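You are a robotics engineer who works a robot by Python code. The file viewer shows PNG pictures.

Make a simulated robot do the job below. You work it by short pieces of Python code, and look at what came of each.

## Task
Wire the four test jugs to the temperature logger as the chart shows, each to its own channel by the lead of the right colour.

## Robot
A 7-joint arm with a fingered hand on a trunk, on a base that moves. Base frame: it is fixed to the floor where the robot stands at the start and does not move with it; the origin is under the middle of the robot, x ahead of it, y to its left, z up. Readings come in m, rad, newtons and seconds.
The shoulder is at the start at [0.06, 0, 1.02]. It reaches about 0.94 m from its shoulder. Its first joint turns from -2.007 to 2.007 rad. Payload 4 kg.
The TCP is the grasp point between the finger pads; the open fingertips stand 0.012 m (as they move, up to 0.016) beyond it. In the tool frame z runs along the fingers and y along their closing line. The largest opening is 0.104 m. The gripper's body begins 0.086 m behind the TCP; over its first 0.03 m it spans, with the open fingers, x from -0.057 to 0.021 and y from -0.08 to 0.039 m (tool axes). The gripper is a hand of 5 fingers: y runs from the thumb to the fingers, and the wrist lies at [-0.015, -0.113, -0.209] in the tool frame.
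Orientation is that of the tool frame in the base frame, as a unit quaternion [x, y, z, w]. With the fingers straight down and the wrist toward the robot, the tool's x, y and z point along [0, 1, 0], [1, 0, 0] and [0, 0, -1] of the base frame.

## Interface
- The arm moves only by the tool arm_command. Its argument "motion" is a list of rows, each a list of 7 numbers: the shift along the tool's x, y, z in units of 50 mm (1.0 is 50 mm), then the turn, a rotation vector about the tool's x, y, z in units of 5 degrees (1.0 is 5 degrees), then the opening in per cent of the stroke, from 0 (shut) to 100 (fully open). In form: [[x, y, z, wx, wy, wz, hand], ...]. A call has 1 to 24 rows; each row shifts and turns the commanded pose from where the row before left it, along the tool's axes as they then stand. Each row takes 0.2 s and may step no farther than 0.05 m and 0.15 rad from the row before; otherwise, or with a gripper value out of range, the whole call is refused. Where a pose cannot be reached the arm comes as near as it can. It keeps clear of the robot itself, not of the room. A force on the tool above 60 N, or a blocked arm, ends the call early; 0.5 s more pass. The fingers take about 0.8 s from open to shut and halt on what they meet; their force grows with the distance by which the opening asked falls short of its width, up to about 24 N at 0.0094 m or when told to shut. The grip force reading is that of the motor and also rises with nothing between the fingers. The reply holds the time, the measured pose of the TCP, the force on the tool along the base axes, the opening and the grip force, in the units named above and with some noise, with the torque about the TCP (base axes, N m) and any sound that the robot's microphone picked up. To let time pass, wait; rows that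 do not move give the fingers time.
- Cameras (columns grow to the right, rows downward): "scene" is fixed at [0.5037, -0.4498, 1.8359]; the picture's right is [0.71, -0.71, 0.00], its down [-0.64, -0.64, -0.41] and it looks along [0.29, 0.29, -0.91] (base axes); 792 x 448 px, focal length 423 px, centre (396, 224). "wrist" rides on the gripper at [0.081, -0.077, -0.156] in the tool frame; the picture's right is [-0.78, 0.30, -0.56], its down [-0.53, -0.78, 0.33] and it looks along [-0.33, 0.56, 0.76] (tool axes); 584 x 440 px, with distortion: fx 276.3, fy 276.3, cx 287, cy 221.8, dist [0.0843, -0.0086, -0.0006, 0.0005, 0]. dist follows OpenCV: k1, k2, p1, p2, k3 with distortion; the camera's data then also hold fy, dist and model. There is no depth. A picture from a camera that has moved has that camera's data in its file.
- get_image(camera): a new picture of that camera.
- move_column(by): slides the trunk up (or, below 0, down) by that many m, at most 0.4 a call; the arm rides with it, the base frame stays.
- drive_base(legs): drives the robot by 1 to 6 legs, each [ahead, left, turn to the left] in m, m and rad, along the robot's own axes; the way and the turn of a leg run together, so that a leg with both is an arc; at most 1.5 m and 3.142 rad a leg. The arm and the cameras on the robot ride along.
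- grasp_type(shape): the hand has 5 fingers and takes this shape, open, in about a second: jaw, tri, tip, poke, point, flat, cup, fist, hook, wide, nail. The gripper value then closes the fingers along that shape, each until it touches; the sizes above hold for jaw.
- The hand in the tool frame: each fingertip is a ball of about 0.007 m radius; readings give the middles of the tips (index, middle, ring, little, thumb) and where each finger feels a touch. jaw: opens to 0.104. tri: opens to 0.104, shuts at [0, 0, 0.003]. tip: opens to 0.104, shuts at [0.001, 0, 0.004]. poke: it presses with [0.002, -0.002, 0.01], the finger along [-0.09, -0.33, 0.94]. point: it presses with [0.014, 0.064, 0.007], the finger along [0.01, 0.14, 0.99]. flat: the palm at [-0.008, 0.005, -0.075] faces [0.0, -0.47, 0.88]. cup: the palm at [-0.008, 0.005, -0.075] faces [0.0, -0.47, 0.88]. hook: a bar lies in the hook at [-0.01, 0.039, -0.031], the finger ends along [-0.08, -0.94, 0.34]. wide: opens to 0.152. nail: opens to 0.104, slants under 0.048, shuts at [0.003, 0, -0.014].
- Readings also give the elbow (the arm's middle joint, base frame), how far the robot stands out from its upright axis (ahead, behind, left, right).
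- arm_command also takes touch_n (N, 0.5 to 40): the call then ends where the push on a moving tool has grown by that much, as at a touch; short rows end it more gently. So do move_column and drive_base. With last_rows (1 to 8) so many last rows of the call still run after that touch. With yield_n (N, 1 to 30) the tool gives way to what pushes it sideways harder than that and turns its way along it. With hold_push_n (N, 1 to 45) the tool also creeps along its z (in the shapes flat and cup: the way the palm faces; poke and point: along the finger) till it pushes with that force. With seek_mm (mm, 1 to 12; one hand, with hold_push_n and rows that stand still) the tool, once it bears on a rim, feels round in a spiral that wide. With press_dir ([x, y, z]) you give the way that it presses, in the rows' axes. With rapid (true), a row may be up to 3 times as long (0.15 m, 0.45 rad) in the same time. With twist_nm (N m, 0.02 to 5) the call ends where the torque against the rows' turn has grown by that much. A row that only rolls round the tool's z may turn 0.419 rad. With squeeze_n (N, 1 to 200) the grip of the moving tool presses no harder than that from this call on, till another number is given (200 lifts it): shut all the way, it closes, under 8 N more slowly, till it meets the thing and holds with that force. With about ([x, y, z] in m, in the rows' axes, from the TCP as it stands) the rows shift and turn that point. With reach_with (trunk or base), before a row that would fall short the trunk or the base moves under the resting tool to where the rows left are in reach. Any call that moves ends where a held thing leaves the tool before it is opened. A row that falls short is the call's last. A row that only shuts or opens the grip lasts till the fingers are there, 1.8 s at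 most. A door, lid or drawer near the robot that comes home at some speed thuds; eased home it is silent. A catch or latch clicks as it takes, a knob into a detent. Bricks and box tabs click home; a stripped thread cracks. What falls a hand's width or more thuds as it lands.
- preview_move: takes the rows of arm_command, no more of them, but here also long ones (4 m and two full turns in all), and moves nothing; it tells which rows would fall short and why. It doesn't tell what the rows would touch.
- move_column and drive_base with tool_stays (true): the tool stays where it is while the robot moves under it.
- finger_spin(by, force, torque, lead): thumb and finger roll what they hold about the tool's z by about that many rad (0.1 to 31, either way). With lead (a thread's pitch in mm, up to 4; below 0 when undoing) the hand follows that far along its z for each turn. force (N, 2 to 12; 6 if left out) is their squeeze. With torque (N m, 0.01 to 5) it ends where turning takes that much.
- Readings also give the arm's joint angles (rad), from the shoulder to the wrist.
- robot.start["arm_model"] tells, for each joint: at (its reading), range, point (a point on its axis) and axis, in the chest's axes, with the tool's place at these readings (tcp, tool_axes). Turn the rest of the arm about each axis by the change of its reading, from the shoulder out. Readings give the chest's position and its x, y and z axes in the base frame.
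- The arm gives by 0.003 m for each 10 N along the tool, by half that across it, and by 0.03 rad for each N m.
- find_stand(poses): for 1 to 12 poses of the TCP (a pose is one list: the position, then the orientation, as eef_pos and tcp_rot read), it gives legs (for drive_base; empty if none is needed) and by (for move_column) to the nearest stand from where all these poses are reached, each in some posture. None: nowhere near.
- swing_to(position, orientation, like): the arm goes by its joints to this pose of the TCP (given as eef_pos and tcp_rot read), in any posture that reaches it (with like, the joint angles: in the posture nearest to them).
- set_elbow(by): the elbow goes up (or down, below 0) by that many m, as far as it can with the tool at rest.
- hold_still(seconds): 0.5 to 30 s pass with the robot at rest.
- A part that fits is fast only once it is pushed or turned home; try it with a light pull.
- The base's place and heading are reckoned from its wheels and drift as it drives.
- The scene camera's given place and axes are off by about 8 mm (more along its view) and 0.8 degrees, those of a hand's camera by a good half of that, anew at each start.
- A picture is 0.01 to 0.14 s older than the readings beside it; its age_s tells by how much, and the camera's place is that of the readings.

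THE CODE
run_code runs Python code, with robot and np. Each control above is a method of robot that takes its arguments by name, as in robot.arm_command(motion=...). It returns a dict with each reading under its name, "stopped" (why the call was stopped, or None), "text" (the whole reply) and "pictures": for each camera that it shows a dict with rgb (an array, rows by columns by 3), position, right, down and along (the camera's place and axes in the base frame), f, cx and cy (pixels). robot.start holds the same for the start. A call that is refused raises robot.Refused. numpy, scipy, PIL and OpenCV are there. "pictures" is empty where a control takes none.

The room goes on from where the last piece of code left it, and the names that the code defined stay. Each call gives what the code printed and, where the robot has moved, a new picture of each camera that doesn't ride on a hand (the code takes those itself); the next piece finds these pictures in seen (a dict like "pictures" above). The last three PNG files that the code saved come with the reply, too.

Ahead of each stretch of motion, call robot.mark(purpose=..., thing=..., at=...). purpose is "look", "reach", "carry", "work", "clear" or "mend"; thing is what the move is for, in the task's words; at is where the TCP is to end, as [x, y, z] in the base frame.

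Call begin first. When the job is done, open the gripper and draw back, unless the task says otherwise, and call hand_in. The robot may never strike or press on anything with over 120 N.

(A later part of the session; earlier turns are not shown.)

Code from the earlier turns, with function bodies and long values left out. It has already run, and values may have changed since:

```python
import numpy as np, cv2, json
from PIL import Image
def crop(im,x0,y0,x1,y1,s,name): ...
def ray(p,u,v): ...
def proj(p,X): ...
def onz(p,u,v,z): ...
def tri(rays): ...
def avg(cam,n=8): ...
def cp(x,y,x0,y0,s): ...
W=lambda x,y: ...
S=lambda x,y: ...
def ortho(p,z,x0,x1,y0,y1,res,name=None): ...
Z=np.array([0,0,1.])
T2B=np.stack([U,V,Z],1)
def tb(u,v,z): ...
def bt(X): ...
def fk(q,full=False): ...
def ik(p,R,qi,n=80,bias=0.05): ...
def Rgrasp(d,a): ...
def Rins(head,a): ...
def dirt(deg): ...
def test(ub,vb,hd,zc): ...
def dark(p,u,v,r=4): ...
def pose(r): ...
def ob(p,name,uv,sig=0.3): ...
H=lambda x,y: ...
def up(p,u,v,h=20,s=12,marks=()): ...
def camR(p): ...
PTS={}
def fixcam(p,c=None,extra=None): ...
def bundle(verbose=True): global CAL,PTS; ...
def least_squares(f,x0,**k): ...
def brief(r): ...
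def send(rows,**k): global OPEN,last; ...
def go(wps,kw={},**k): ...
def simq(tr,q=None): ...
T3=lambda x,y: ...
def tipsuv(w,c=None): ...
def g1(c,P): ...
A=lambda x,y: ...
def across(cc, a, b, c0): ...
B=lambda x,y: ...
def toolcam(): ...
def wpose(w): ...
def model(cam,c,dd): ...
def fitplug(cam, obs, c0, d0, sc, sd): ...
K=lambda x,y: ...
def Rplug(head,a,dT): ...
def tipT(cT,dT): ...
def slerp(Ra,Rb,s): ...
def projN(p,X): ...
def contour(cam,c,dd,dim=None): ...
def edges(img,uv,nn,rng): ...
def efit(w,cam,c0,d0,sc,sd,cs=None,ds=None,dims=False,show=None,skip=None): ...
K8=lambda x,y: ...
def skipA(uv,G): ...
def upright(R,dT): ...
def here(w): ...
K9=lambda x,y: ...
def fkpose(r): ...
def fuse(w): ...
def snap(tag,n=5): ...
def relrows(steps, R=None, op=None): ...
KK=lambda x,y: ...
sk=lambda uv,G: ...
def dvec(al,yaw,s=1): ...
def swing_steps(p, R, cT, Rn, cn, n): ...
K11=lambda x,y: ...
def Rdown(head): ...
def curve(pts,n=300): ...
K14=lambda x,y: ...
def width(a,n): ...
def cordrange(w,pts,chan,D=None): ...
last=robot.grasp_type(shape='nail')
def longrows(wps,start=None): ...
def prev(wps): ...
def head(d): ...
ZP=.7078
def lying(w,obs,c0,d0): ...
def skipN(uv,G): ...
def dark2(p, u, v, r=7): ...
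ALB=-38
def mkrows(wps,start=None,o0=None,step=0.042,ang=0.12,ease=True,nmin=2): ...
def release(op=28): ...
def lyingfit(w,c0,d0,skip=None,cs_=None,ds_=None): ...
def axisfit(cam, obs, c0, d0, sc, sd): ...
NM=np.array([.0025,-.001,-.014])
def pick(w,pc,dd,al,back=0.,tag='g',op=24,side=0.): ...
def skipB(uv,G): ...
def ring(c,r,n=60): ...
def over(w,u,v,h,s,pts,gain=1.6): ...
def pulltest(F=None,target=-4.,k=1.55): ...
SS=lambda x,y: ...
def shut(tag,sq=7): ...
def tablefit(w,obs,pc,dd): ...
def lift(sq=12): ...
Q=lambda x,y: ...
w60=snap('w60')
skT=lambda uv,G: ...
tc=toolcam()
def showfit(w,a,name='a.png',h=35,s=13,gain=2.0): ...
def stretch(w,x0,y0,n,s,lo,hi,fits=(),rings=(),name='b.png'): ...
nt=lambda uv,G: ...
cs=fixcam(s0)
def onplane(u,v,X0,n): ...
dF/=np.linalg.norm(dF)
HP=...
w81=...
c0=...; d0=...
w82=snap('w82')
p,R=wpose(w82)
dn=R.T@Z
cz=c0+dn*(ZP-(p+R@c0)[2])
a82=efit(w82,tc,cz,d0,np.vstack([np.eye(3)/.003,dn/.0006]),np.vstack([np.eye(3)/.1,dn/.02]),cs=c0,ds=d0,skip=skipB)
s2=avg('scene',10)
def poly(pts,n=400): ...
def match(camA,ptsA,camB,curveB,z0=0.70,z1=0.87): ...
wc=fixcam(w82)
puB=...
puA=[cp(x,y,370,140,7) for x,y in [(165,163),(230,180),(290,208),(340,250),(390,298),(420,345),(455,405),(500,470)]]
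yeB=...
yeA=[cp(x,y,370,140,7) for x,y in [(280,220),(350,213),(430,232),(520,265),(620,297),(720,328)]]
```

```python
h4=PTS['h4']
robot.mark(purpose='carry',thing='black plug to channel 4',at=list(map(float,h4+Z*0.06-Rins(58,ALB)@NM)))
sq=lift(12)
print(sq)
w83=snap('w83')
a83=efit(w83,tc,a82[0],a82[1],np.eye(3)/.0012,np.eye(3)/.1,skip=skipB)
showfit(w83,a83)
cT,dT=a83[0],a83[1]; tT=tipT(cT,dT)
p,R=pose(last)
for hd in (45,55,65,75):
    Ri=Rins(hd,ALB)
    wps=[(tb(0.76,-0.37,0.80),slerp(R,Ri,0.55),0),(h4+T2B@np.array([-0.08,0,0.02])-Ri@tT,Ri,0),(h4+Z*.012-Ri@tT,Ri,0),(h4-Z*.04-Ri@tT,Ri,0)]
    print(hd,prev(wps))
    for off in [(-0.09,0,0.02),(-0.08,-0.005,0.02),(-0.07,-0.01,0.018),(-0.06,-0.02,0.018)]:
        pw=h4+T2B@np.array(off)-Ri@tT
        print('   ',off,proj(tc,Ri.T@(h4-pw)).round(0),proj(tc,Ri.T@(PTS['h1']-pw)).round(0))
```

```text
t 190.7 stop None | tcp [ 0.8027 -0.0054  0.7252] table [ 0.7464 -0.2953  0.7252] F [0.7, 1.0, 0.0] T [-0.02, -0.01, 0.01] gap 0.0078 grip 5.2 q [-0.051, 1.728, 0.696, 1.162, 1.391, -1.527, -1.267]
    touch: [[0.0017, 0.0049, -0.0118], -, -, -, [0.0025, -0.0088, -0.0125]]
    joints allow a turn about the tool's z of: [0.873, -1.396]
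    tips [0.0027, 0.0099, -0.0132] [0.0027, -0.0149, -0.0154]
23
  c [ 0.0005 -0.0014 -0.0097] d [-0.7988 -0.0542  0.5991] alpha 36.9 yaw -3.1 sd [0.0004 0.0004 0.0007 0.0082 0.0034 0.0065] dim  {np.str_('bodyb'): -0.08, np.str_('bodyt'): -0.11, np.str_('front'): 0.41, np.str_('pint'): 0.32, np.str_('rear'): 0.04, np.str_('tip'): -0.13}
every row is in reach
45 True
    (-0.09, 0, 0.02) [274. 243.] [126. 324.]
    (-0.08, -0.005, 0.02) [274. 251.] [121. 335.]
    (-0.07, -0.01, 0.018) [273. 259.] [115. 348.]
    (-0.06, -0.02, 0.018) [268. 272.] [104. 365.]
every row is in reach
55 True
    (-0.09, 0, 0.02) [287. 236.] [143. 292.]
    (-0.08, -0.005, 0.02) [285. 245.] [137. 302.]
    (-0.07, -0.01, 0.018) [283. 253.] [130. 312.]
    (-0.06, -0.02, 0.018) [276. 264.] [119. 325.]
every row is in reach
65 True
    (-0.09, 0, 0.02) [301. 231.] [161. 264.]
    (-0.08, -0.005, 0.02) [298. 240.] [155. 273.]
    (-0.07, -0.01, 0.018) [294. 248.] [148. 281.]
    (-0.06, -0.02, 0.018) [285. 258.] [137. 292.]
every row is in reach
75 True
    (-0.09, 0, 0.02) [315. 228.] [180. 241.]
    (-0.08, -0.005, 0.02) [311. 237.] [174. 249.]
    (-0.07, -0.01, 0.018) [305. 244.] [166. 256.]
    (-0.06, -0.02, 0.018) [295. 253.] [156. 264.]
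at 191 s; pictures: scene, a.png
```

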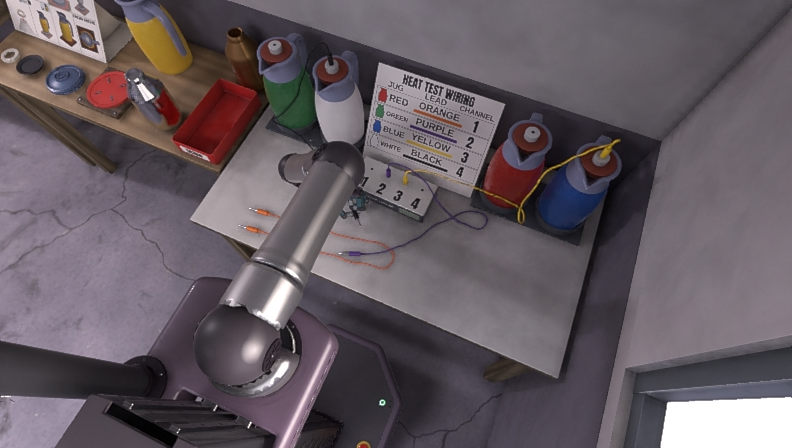

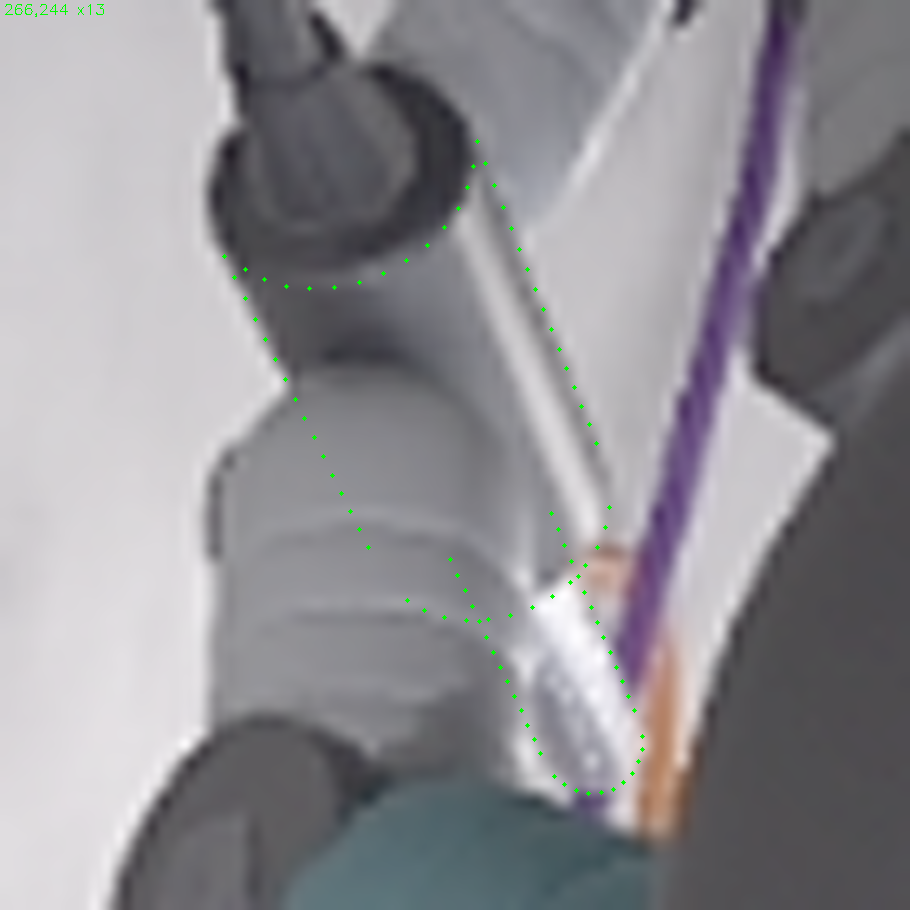

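```python
Ri=Rins(57,-36)
p,R=pose(last)
pw=h4+T2B@np.array([-0.09,0,0.02])-Ri@tT
wps=[(tb(0.745,-0.32,0.775),slerp(R,Ri,0.25),0),(tb(0.76,-0.385,0.81),slerp(R,Ri,0.68),0),(pw,Ri,0)]
rows,tr=mkrows(wps); print(len(rows))
ok=True
for t in tr:
    q={k_:bt(t[0]+t[1]@np.array(v_[0])) for k_,v_ in HP.items()}; q['tip']=bt(t[0]+t[1]@tT)
    print(q['tip'].round(3),q['pip'].round(3),q['midpip'].round(3),q['cam'].round(3))
    for k_ in ('tip','pip','midpip','mcp','dip'):
        if q[k_][0]>0.803 and q[k_][2]<0.768 and q[k_][1]>-0.49: ok=False; print('near',k_)
if prev(wps) and ok:
    r=go(wps,kw=dict(squeeze_n=sq))
    w84=snap('w84')
    Image.fromarray(w84['rgb']).resize((1168,880),Image.LANCZOS).save('a.png')
    crop(w84['rgb'],240,215,340,315,9,'b.png')
```

```text
14
[ 0.717 -0.326  0.74 ] [ 0.8   -0.308  0.763] [ 0.787 -0.315  0.773] [ 0.789 -0.13   0.815]
[ 0.716 -0.333  0.751] [ 0.797 -0.316  0.781] [ 0.784 -0.324  0.789] [ 0.781 -0.144  0.848]
[ 0.716 -0.341  0.762] [ 0.794 -0.327  0.799] [ 0.781 -0.336  0.806] [ 0.771 -0.163  0.882]
[ 0.717 -0.35   0.768] [ 0.792 -0.339  0.813] [ 0.778 -0.349  0.817] [ 0.761 -0.184  0.909]
[ 0.719 -0.359  0.772] [ 0.79  -0.353  0.823] [ 0.776 -0.363  0.825] [ 0.75  -0.208  0.932]
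[ 0.722 -0.37   0.775] [ 0.789 -0.368  0.832] [ 0.775 -0.379  0.832] [ 0.739 -0.236  0.952]
[ 0.726 -0.38   0.778] [ 0.789 -0.385  0.839] [ 0.775 -0.395  0.837] [ 0.728 -0.266  0.968]
[ 0.732 -0.391  0.779] [ 0.79  -0.402  0.844] [ 0.776 -0.412  0.84 ] [ 0.717 -0.297  0.98 ]
[ 0.739 -0.401  0.779] [ 0.792 -0.418  0.847] [ 0.779 -0.427  0.841] [ 0.708 -0.327  0.986]
[ 0.748 -0.41   0.778] [ 0.796 -0.433  0.848] [ 0.783 -0.442  0.84 ] [ 0.701 -0.358  0.989]
[ 0.761 -0.419  0.778] [ 0.803 -0.449  0.848] [ 0.791 -0.458  0.838] [ 0.697 -0.389  0.988]
[ 0.776 -0.429  0.777] [ 0.813 -0.466  0.847] [ 0.802 -0.473  0.836] [ 0.696 -0.421  0.984]
[ 0.79  -0.437  0.776] [ 0.823 -0.48   0.846] [ 0.813 -0.486  0.832] [ 0.697 -0.447  0.978]
[ 0.798 -0.441  0.776] [ 0.829 -0.487  0.844] [ 0.819 -0.493  0.83 ] [ 0.698 -0.461  0.973]
every row is in reach
t 194.8 stop None | tcp [ 0.9063 -0.1161  0.8151] table [ 0.803  -0.436   0.8151] F [0.3, -0.5, -1.3] T [0.03, 0.02, 0.04] gap 0.0065 grip 10.4 q [1.389, 1.881, 0.894, 1.738, -0.653, -0.337, -0.061]
    touch: [[0.0019, 0.0054, -0.01], -, -, -, [0.0024, -0.0094, -0.0121]]
    joints allow a turn about the tool's z of: [1.222, 0.0]
    tips [0.0052, 0.009, -0.012] [0.0016, -0.0132, -0.0143]
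    rows 14 miss mm [-2.657   0.5368 -0.705 ] deg 0.39
at 195 s; pictures: scene, a.png, b.png
```

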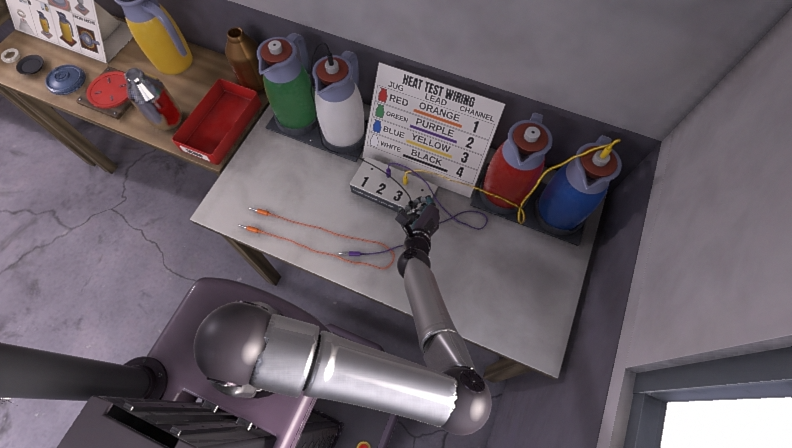

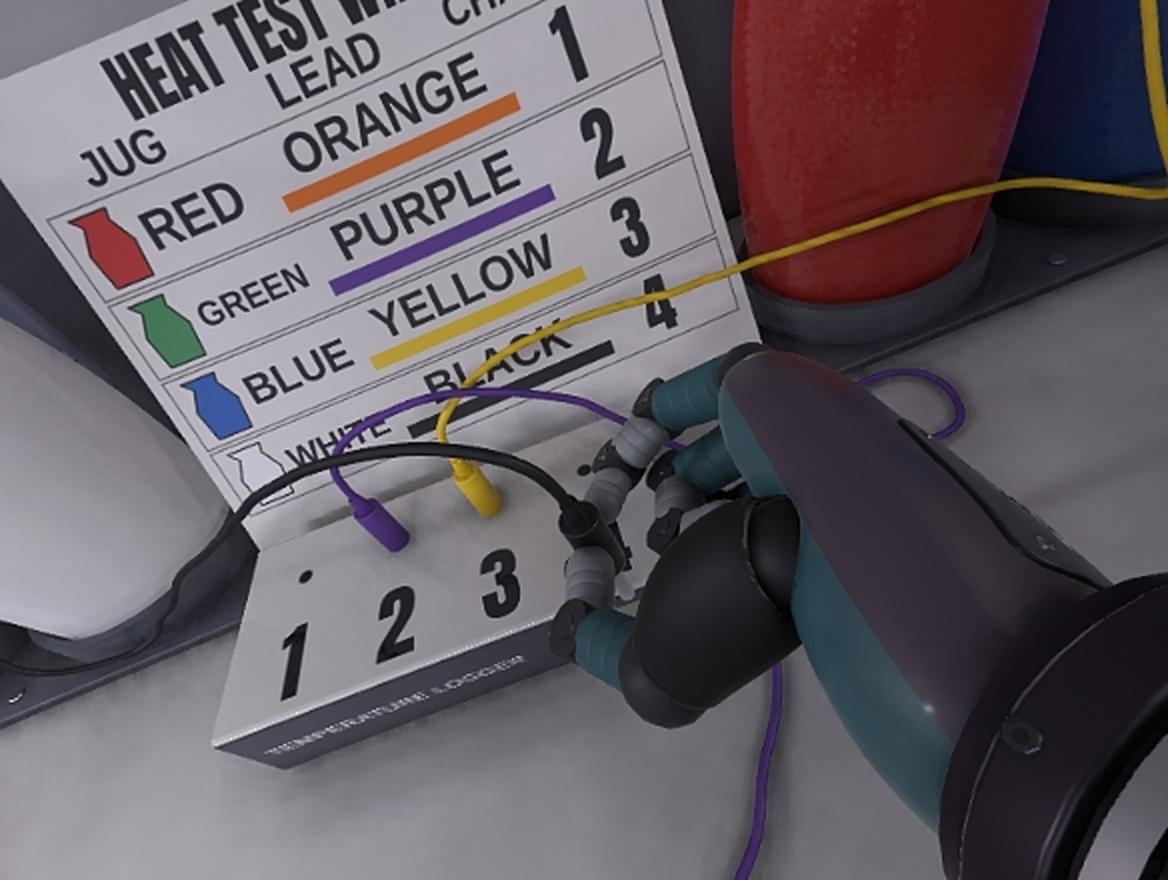

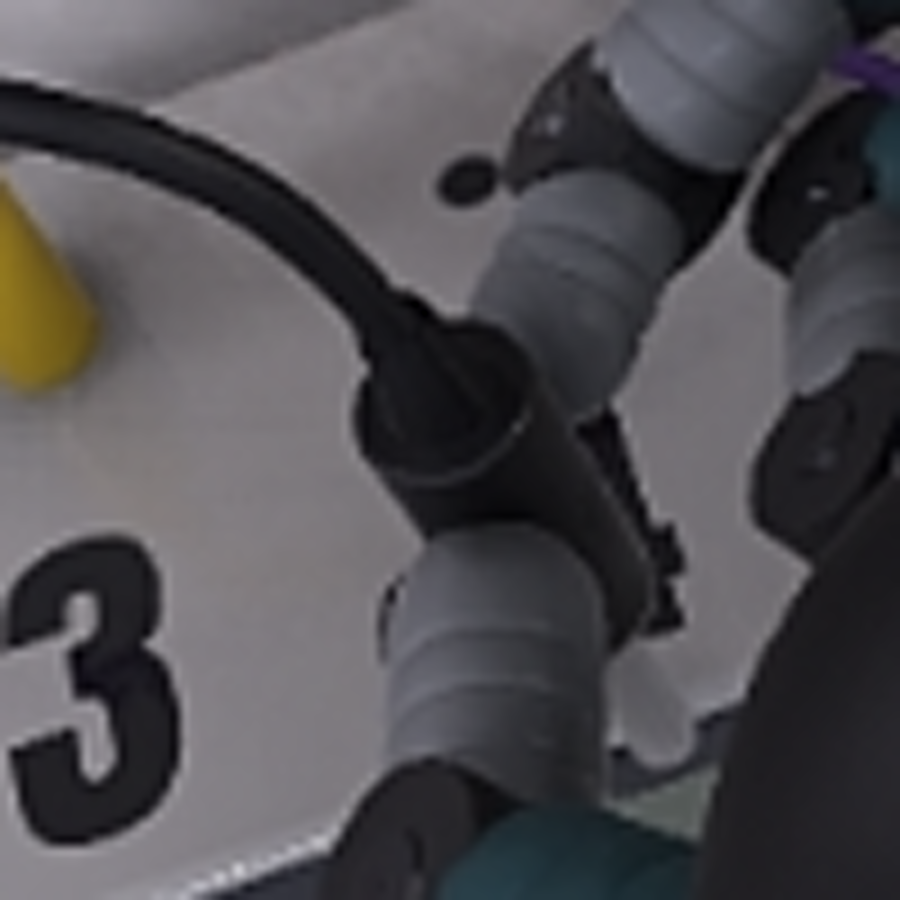

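```python
wc=fixcam(w84)
for n_,(u_,v_),r_ in (('h4',(291.3,234.6),4),('h1',(152.7,288.3),6)):
    d_=dark2(w84,u_,v_,r=r_); print(n_,d_,proj(wc,PTS[n_]), bt(onz(wc,d_[0],d_[1],PTS[n_][2])).round(4),bt(PTS[n_]).round(4))
print(bt(onz(wc,*cp(466,181,240,215,9),0.756)))
c0,d0=axisfit(tc,{-0.016:cp(443,403,240,215,9),0.045:cp(667,727,240,215,9)},cT,dT,np.eye(3)/.001,np.eye(3)/.15)
print(c0,d0)
a84=efit(w84,tc,cT,dT,np.eye(3)/.001,np.eye(3)/.15,cs=c0,ds=d0,skip=skipB)
showfit(w84,a84)
p,R=wpose(w84)
for c_,d_ in ((c0,d0),(a84[0],a84[1])): print('tip',bt(p+R@tipT(c_,d_)),'dir',T2B.T@R@d_)
```

```text
h4 (np.float64(291.7169811320755), np.float64(234.66585738068812)) [291.4572 234.281 ] [ 0.8876 -0.4412  0.756 ] [ 0.8883 -0.4411  0.756 ]
h1 (np.float64(152.44461143695014), np.float64(287.879288856305)) [152.4376 287.5793] [ 0.8945 -0.2764  0.7561] [ 0.895  -0.2764  0.7561]
[ 0.8878 -0.4408  0.756 ]
  res px [ 0.1 -0.   0.   0. ]
[ 0.001  -0.0016 -0.0093] [-0.8132  0.07    0.5778]
  c [ 0.0013 -0.002  -0.01  ] d [-0.8152  0.0453  0.5773] alpha 35.3 yaw 2.6 sd [0.0004 0.0004 0.0007 0.0084 0.0025 0.0062] dim  {np.str_('bodyb'): -0.18, np.str_('bodyt'): -0.22, np.str_('front'): -0.37, np.str_('pinb'): -0.2, np.str_('pint'): 0.17, np.str_('rear'): 0.01, np.str_('tip'): 0.0}
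tip [ 0.8007 -0.4428  0.7757] dir [ 0.0574 -0.0437 -0.9974]
tip [ 0.7992 -0.4423  0.7763] dir [ 0.0359 -0.0316 -0.9989]
at 195 s; pictures: a.png
```

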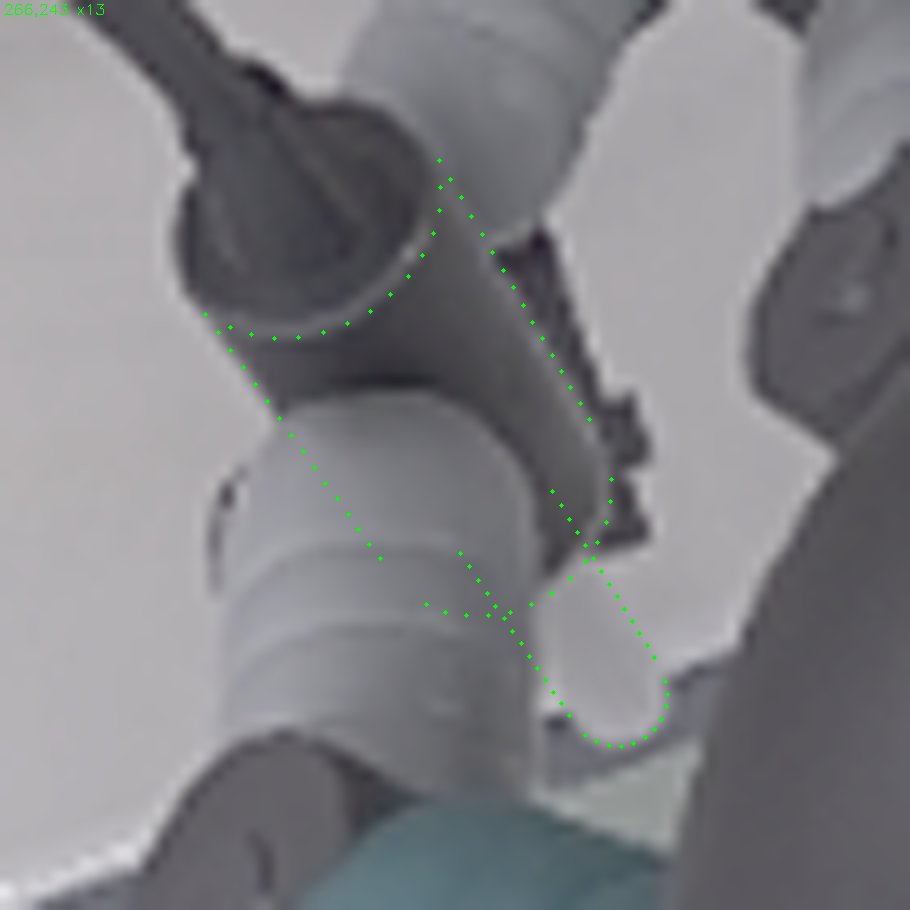

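```python
cT,dT=a84[0],a84[1]; tT=tipT(cT,dT)
h4=tb(0.8879,-0.4411,0.756)
t0=p+R@tT; t1=h4+Z*0.009
wps=[(t0*.4+t1*.6-R@tT,R,0),(t1-R@tT,R,0)]
if prev(wps+[(h4-Z*0.045-R@tT,R,0)]):
    rows,tr=mkrows(wps,start=(p,R),step=0.02)
    r=send(rows+[[0,0,0,0,0,0,0]])
    w85=snap('w85',8)
    Image.fromarray(w85['rgb']).resize((1168,880),Image.LANCZOS).save('b.png')
    a85=efit(w85,tc,cT,dT,np.eye(3)/.001,np.eye(3)/.15,skip=skipB)
    p,R=wpose(w85); print('tip',bt(p+R@tipT(a85[0],a85[1])),'dir',T2B.T@R@a85[1])
    showfit(w85,a85)
    stretch(w85,298,270,40,22,20,150,fits=[(a85[0],a85[1])],rings=[ring(h4,0.0035,24)],name='c.png')
```

```text
every row is in reach
t 196.3 stop None | tcp [ 0.9897 -0.0807  0.8037] table [ 0.8935 -0.4331  0.8037] F [-0.7, 0.3, 0.0] T [0.02, 0.01, 0.01] gap 0.0063 grip 10.7 q [1.155, 1.918, 1.014, 1.452, -0.604, -0.241, -0.009]
    touch: [[0.0008, 0.0051, -0.01], -, -, -, [0.0, -0.0087, -0.009]]
    joints allow a turn about the tool's z of: [2.967, 0.0]
    tips [0.0027, 0.0104, -0.0138] [0.0016, -0.0132, -0.0143]
  c [ 0.0005 -0.0015 -0.0088] d [-0.8342 -0.0252  0.5509] alpha 33.4 yaw -1.4 sd [0.0004 0.0004 0.0007 0.0085 0.0029 0.0059] dim  {np.str_('bodyb'): 0.47, np.str_('bodyt'): 0.07, np.str_('front'): 0.48, np.str_('pinb'): -0.18, np.str_('pint'): -0.07, np.str_('rear'): 0.1, np.str_('tip'): -0.05}
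tip [ 0.8869 -0.4397  0.7633] dir [-0.0428 -0.0194 -0.9989]
at 197 s; pictures: scene, b.png, a.png, c.png
```

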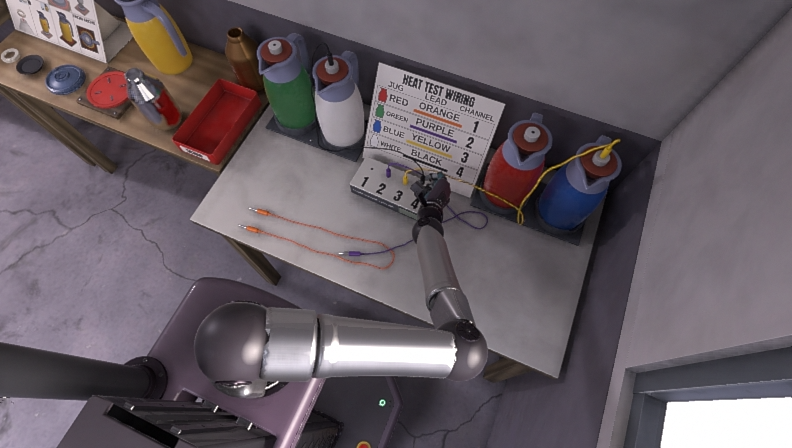

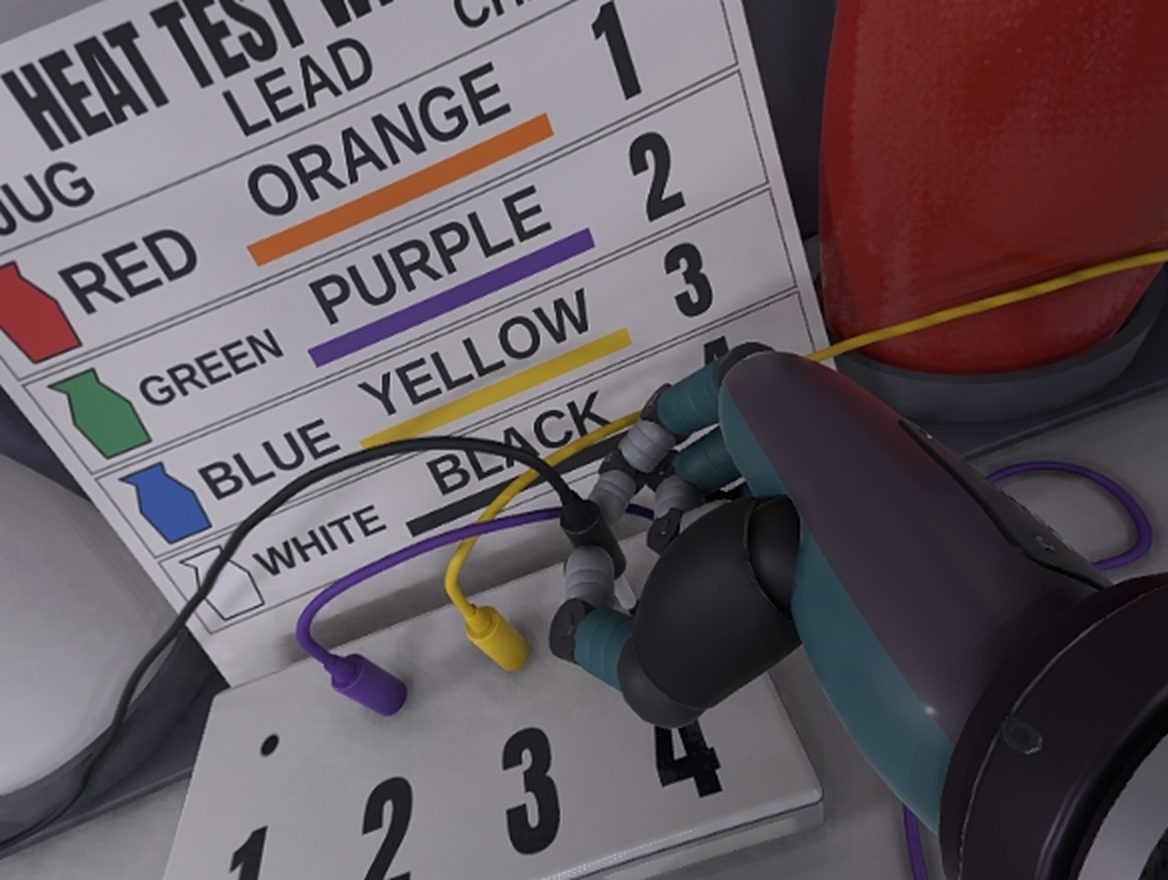

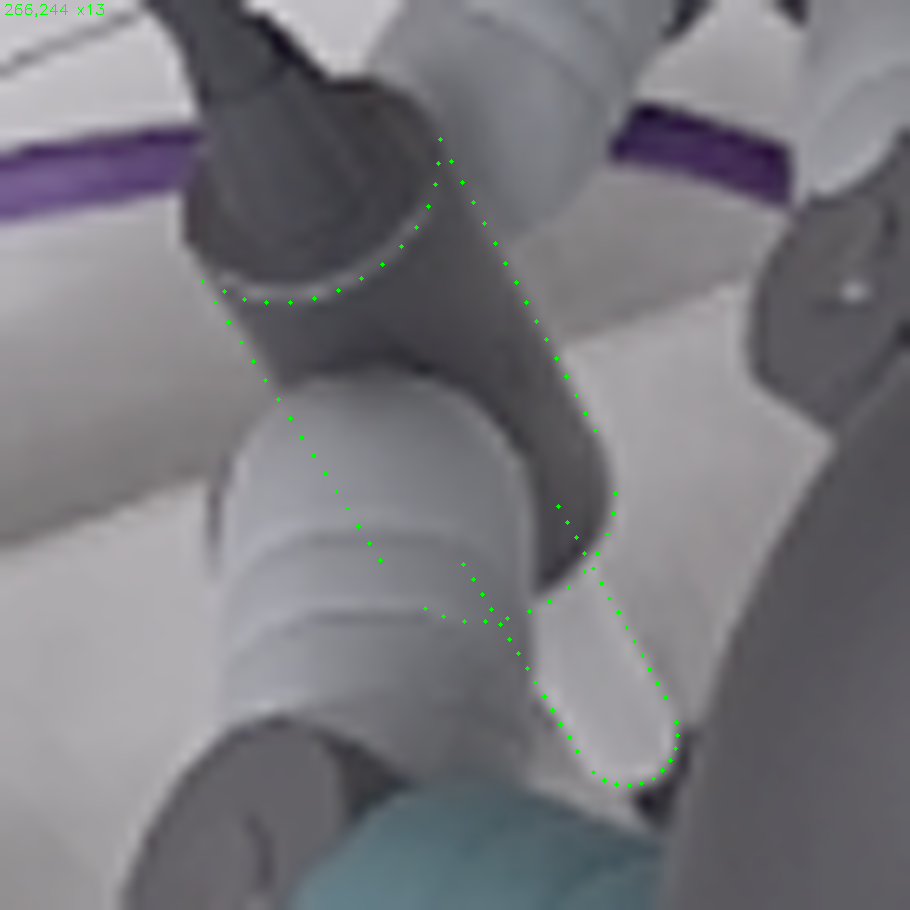

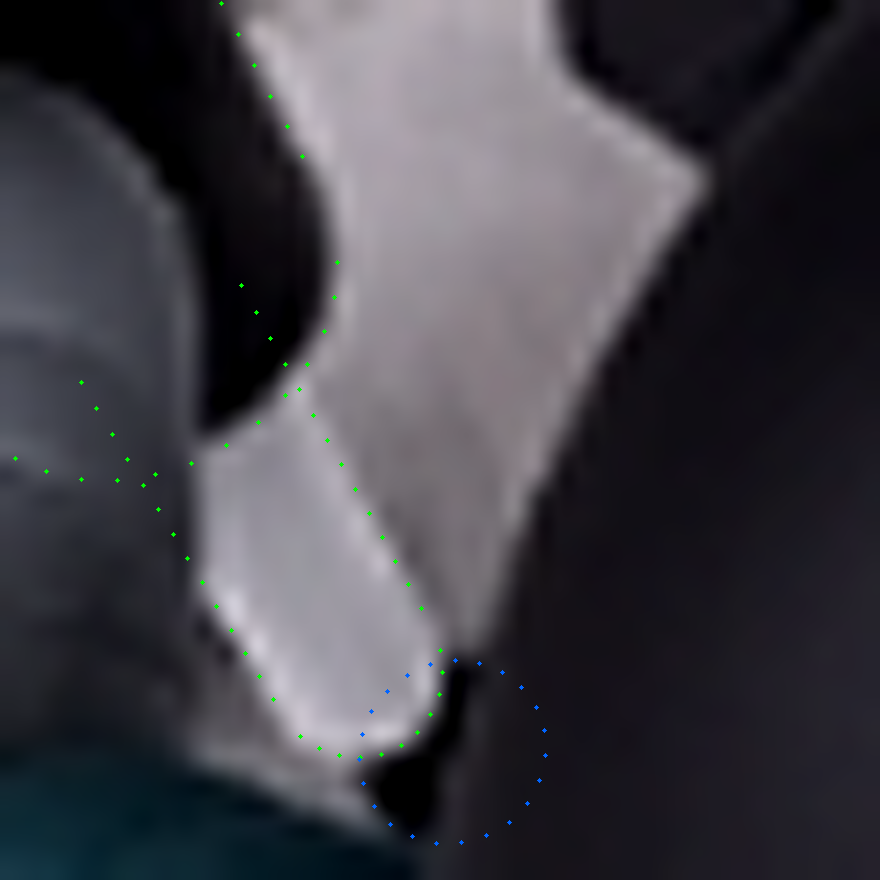

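```python
cT,dT=a85[0],a85[1]; tT=tipT(cT,dT)
e=T2B@np.array([0.0013,-0.0013,0])
robot.mark(purpose='work',thing='black plug into channel 4',at=list(map(float,h4+Z*0.016-R@cT)))
st=[(e*.7-Z*.002,),(e*.3-Z*.002,)]+[([0,0,-.003],)]*5
r=send(relrows(st,R),touch_n=3)
w86=snap('w86',6)
p,R=wpose(w86)
a86=efit(w86,tc,cT,dT,np.eye(3)/.001,np.eye(3)/.15,skip=nt)
print('tip',bt(p+R@tipT(a86[0],a86[1])),'dir',T2B.T@R@a86[1],'centre',bt(p+R@a86[0]))
showfit(w86,a86)
```

```text
t 198.7 stop None | tcp [ 0.9928 -0.0829  0.7849] table [ 0.8956 -0.4363  0.7849] F [0.1, 0.1, 1.3] T [0.02, 0.0, 0.04] gap 0.0063 grip 10.6 q [1.145, 1.957, 1.012, 1.401, -0.721, -0.229, 0.082]
    touch: [[0.0009, 0.0042, -0.0103], -, -, -, [-0.0001, -0.0093, -0.0093]]
    joints allow a turn about the tool's z of: [2.793, 0.0]
    tips [0.0027, 0.0104, -0.0138] [0.0016, -0.0132, -0.0143]
  c [ 0.0005 -0.0008 -0.0081] d [-0.8417 -0.0338  0.5388] alpha 32.6 yaw -1.9 sd [0.0004 0.0003 0.0006 0.0088 0.0041 0.0066] dim  {np.str_('bodyb'): 0.1, np.str_('bodyt'): 0.1, np.str_('front'): -0.01, np.str_('pinb'): 0.81, np.str_('pint'): -0.06, np.str_('rear'): -0.04}
tip [ 0.8882 -0.4417  0.745 ] dir [-0.0555 -0.0273 -0.9981] centre [ 0.8908 -0.4405  0.7909]
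at 199 s; pictures: scene, a.png
```

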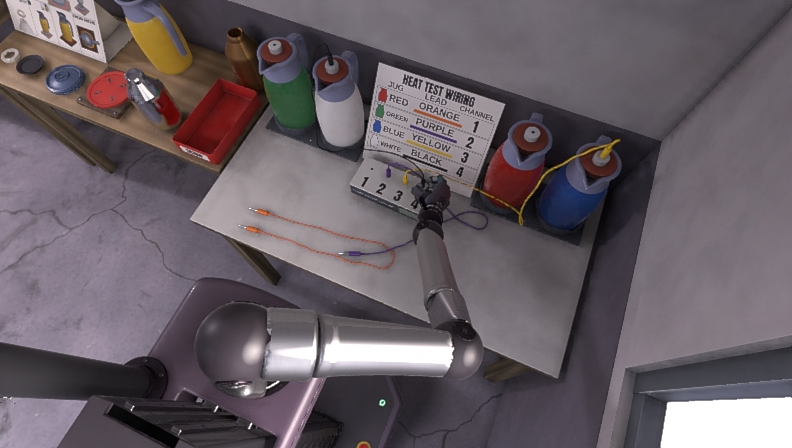

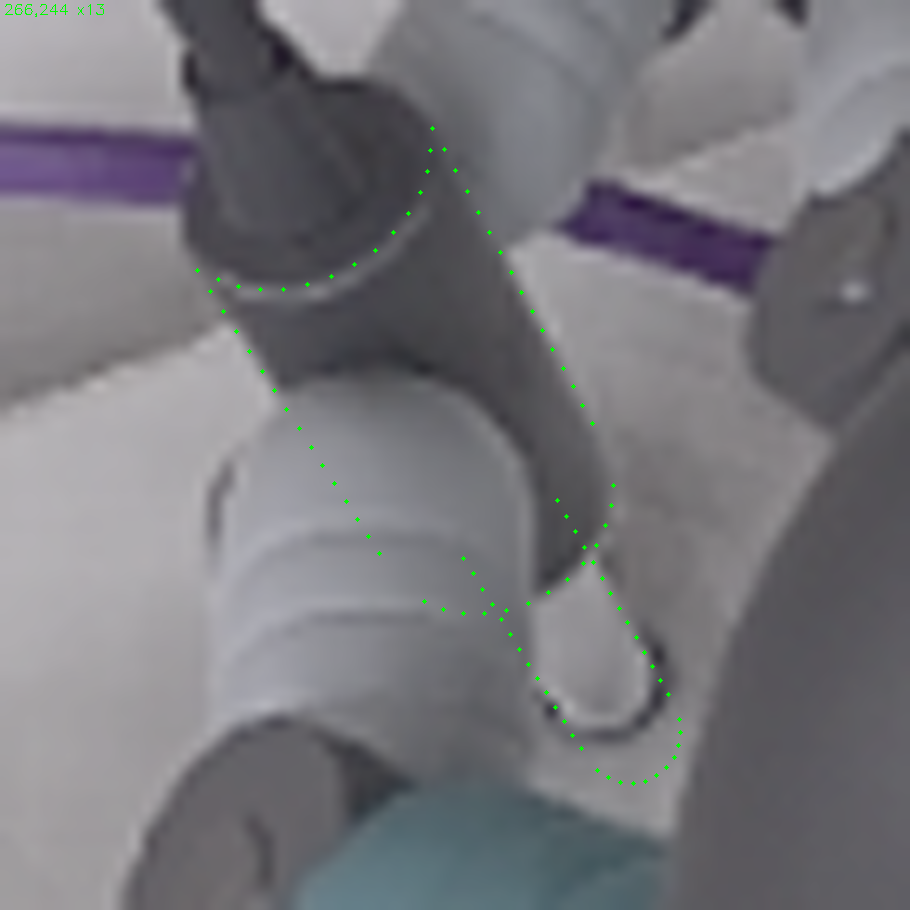

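```python
e=T2B@np.array([-0.0022,-0.0007,0])
st=[(e*.6-Z*.003,),(e*.4-Z*.003,)]+[([0,0,-.004],)]*4+[([0,0,-.002],)]*4+[([0,0,0],)]*2
r=send(relrows(st,R),touch_n=22,squeeze_n=19)
w87=snap('w87',4)
Image.fromarray(w87['rgb']).resize((1168,880),Image.LANCZOS).save('b.png')
crop(w87['rgb'],255,225,345,315,10,'a.png')
```

```text
t 201.7 stop None | tcp [ 0.992  -0.0843  0.7621] table [ 0.8944 -0.4373  0.7621] F [-0.1, 1.0, 15.5] T [-0.2, -0.02, 0.0] gap 0.0063 grip 18.8 q [1.073, 1.932, 0.904, 1.333, -1.0, -0.311, 0.459]
    mean force: [-0.15, 0.32, 14.74]
    touch: [[0.002, 0.0044, -0.0097], -, -, -, [0.0031, -0.0091, -0.0099]]
    joints allow a turn about the tool's z of: [2.618, 0.0]
    heard: snap
    tips [0.0056, 0.0093, -0.0144] [0.0036, -0.0146, -0.0142]
at 202 s; pictures: scene, b.png, a.png
```

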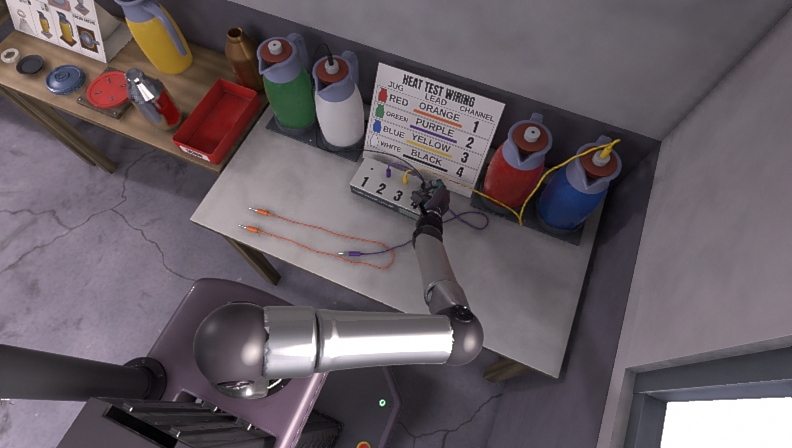

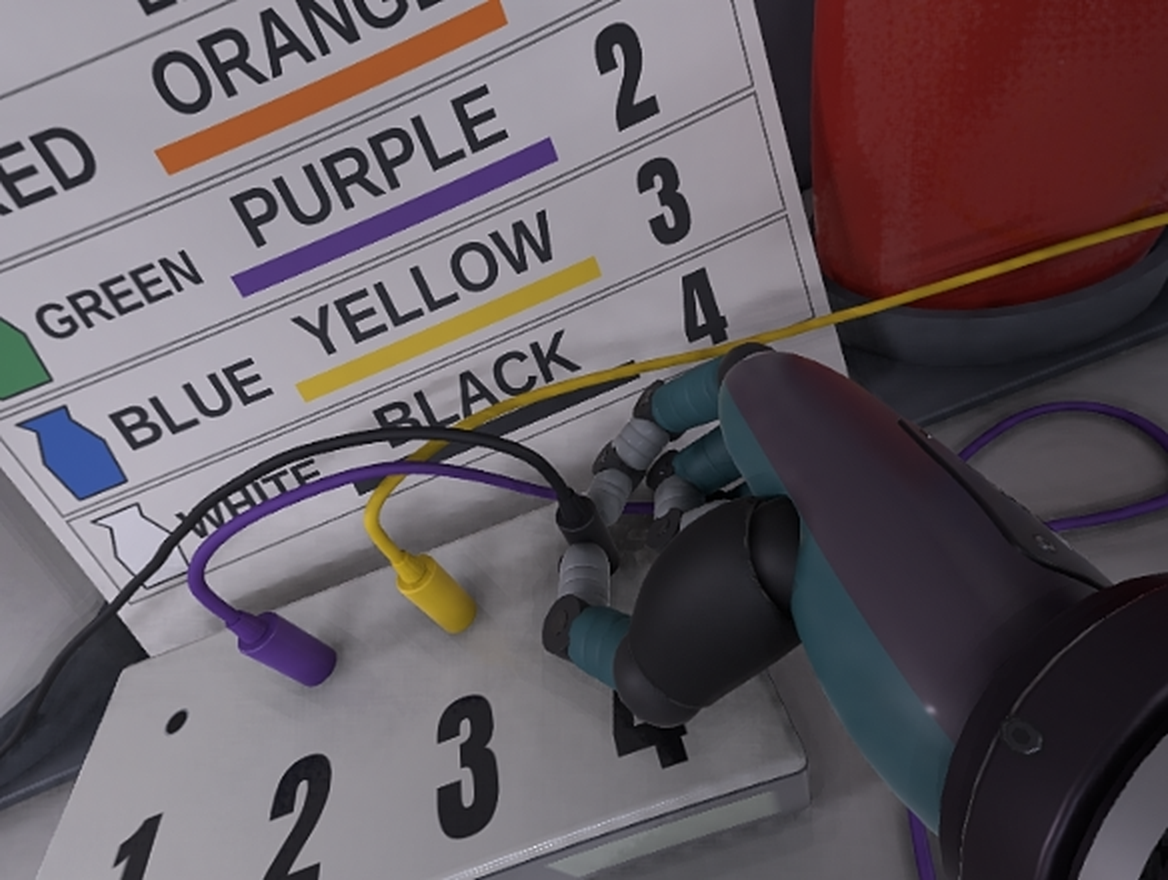

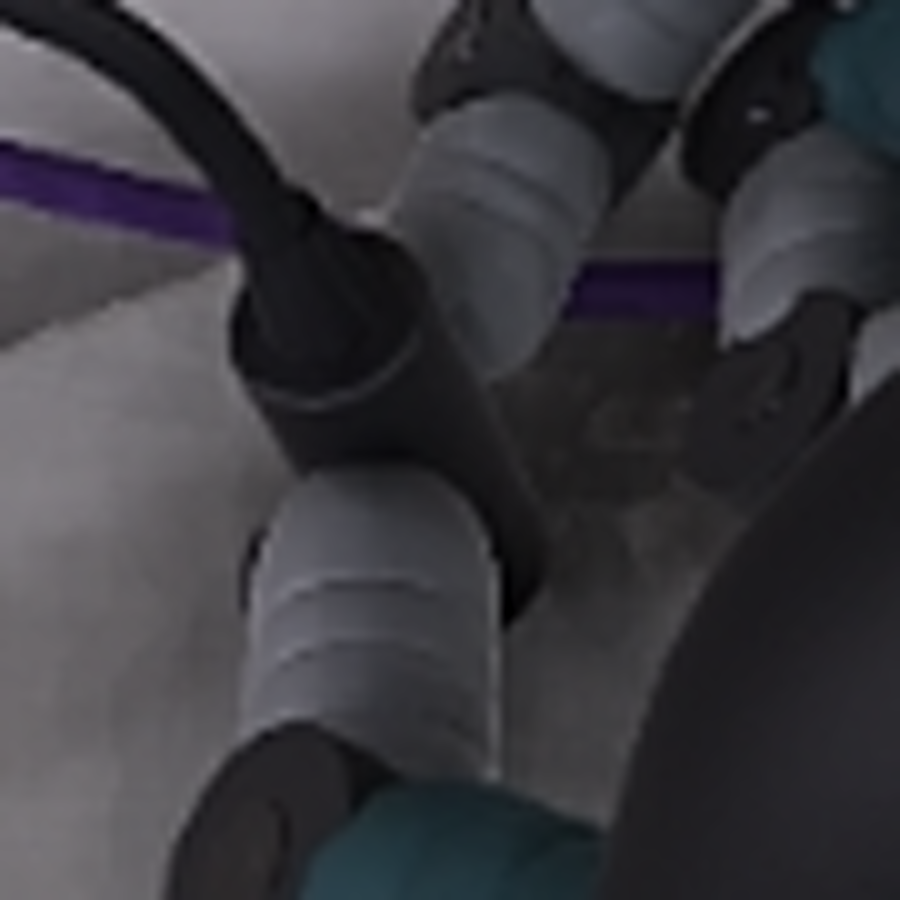

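```python
r=pulltest(F=14.7,target=-4.0,k=1.42)
w88=snap('w88',4)
crop(w88['rgb'],255,225,345,315,10,'a.png')
```

```text
t 202.8 stop None | tcp [ 0.9899 -0.0847  0.7648] table [ 0.8923 -0.4369  0.7648] F [2.1, -0.1, -8.1] T [0.05, -0.02, -0.01] gap 0.0045 grip 18.7 q [1.075, 1.909, 0.894, 1.358, -0.969, -0.314, 0.449]
    mean force: [2.24, -0.03, -6.19]
    touch: [[0.0011, 0.0047, -0.0093], -, -, -, [-0.0002, -0.0088, -0.0091]]
    joints allow a turn about the tool's z of: [2.618, 0.0]
    tips [0.0045, 0.009, -0.0118] [0.0012, -0.0137, -0.0135]
at 203 s; pictures: scene, a.png
```

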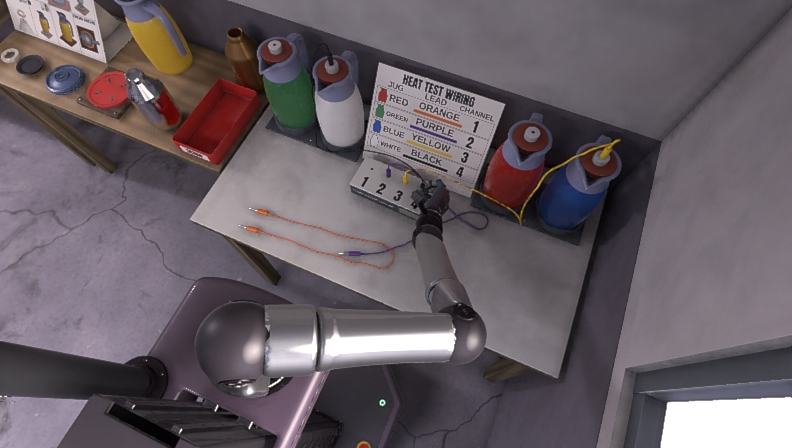

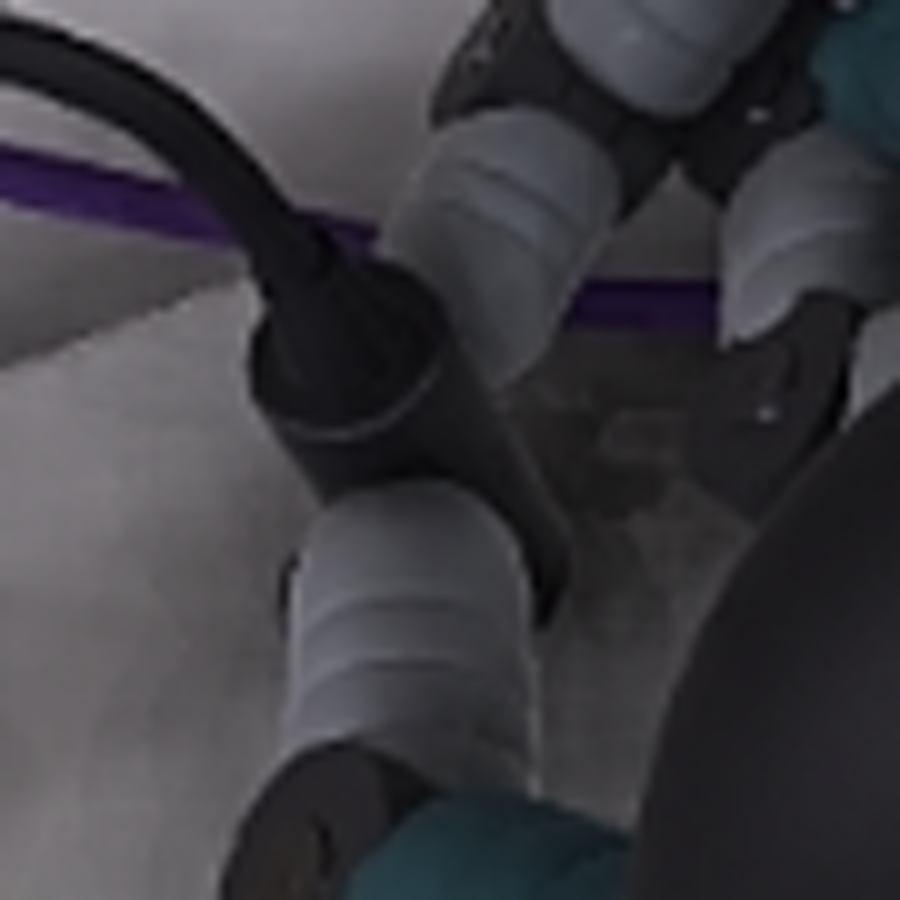

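```python
p,R=pose(last)
pe=p-dirt(42)*0.085+Z*0.05
robot.mark(purpose='clear',thing='black plug in channel 4',at=list(map(float,pe)))
release()
p,R=pose(last)
wps=[(p-dirt(55)*0.03+Z*0.016,R,28),(pe,R,26)]
if prev(wps):
    r=go(wps)
w89=snap('w89')
Image.fromarray(w89['rgb']).resize((1168,880),Image.LANCZOS).save('a.png')
s3=avg('scene',8)
crop(s3['rgb'],220,100,520,290,4,'b.png')
```

```text
t 205.2 stop None | tcp [ 0.9901 -0.0844  0.7651] table [ 0.8926 -0.4367  0.7651] F [-1.3, -1.0, 0.0] T [0.03, 0.0, 0.01] gap 0.0323 grip 0.1 q [1.072, 1.911, 0.894, 1.354, -0.969, -0.314, 0.449]
    mean force: [0.34, 0.01, -0.91]
    joints allow a turn about the tool's z of: [2.618, 0.0]
    tips [0.0021, 0.0234, -0.0135] [0.002, -0.0226, -0.0148]
every row is in reach
t 206.5 stop None | tcp [ 0.9527 -0.1606  0.8163] table [ 0.8301 -0.4943  0.8163] F [0.3, 0.1, 0.0] T [0.01, -0.02, 0.0] gap 0.0272 grip 0.1 q [1.344, 1.794, 0.883, 1.583, -1.086, -0.239, 0.487]
    joints allow a turn about the tool's z of: [3.491, 0.0]
    tips [0.0023, 0.0201, -0.0146] [0.0023, -0.0226, -0.0146]
    rows 3 miss mm [ 1.1246 -0.0302  1.5   ] deg 0.0
at 207 s; pictures: scene, a.png, b.png
```

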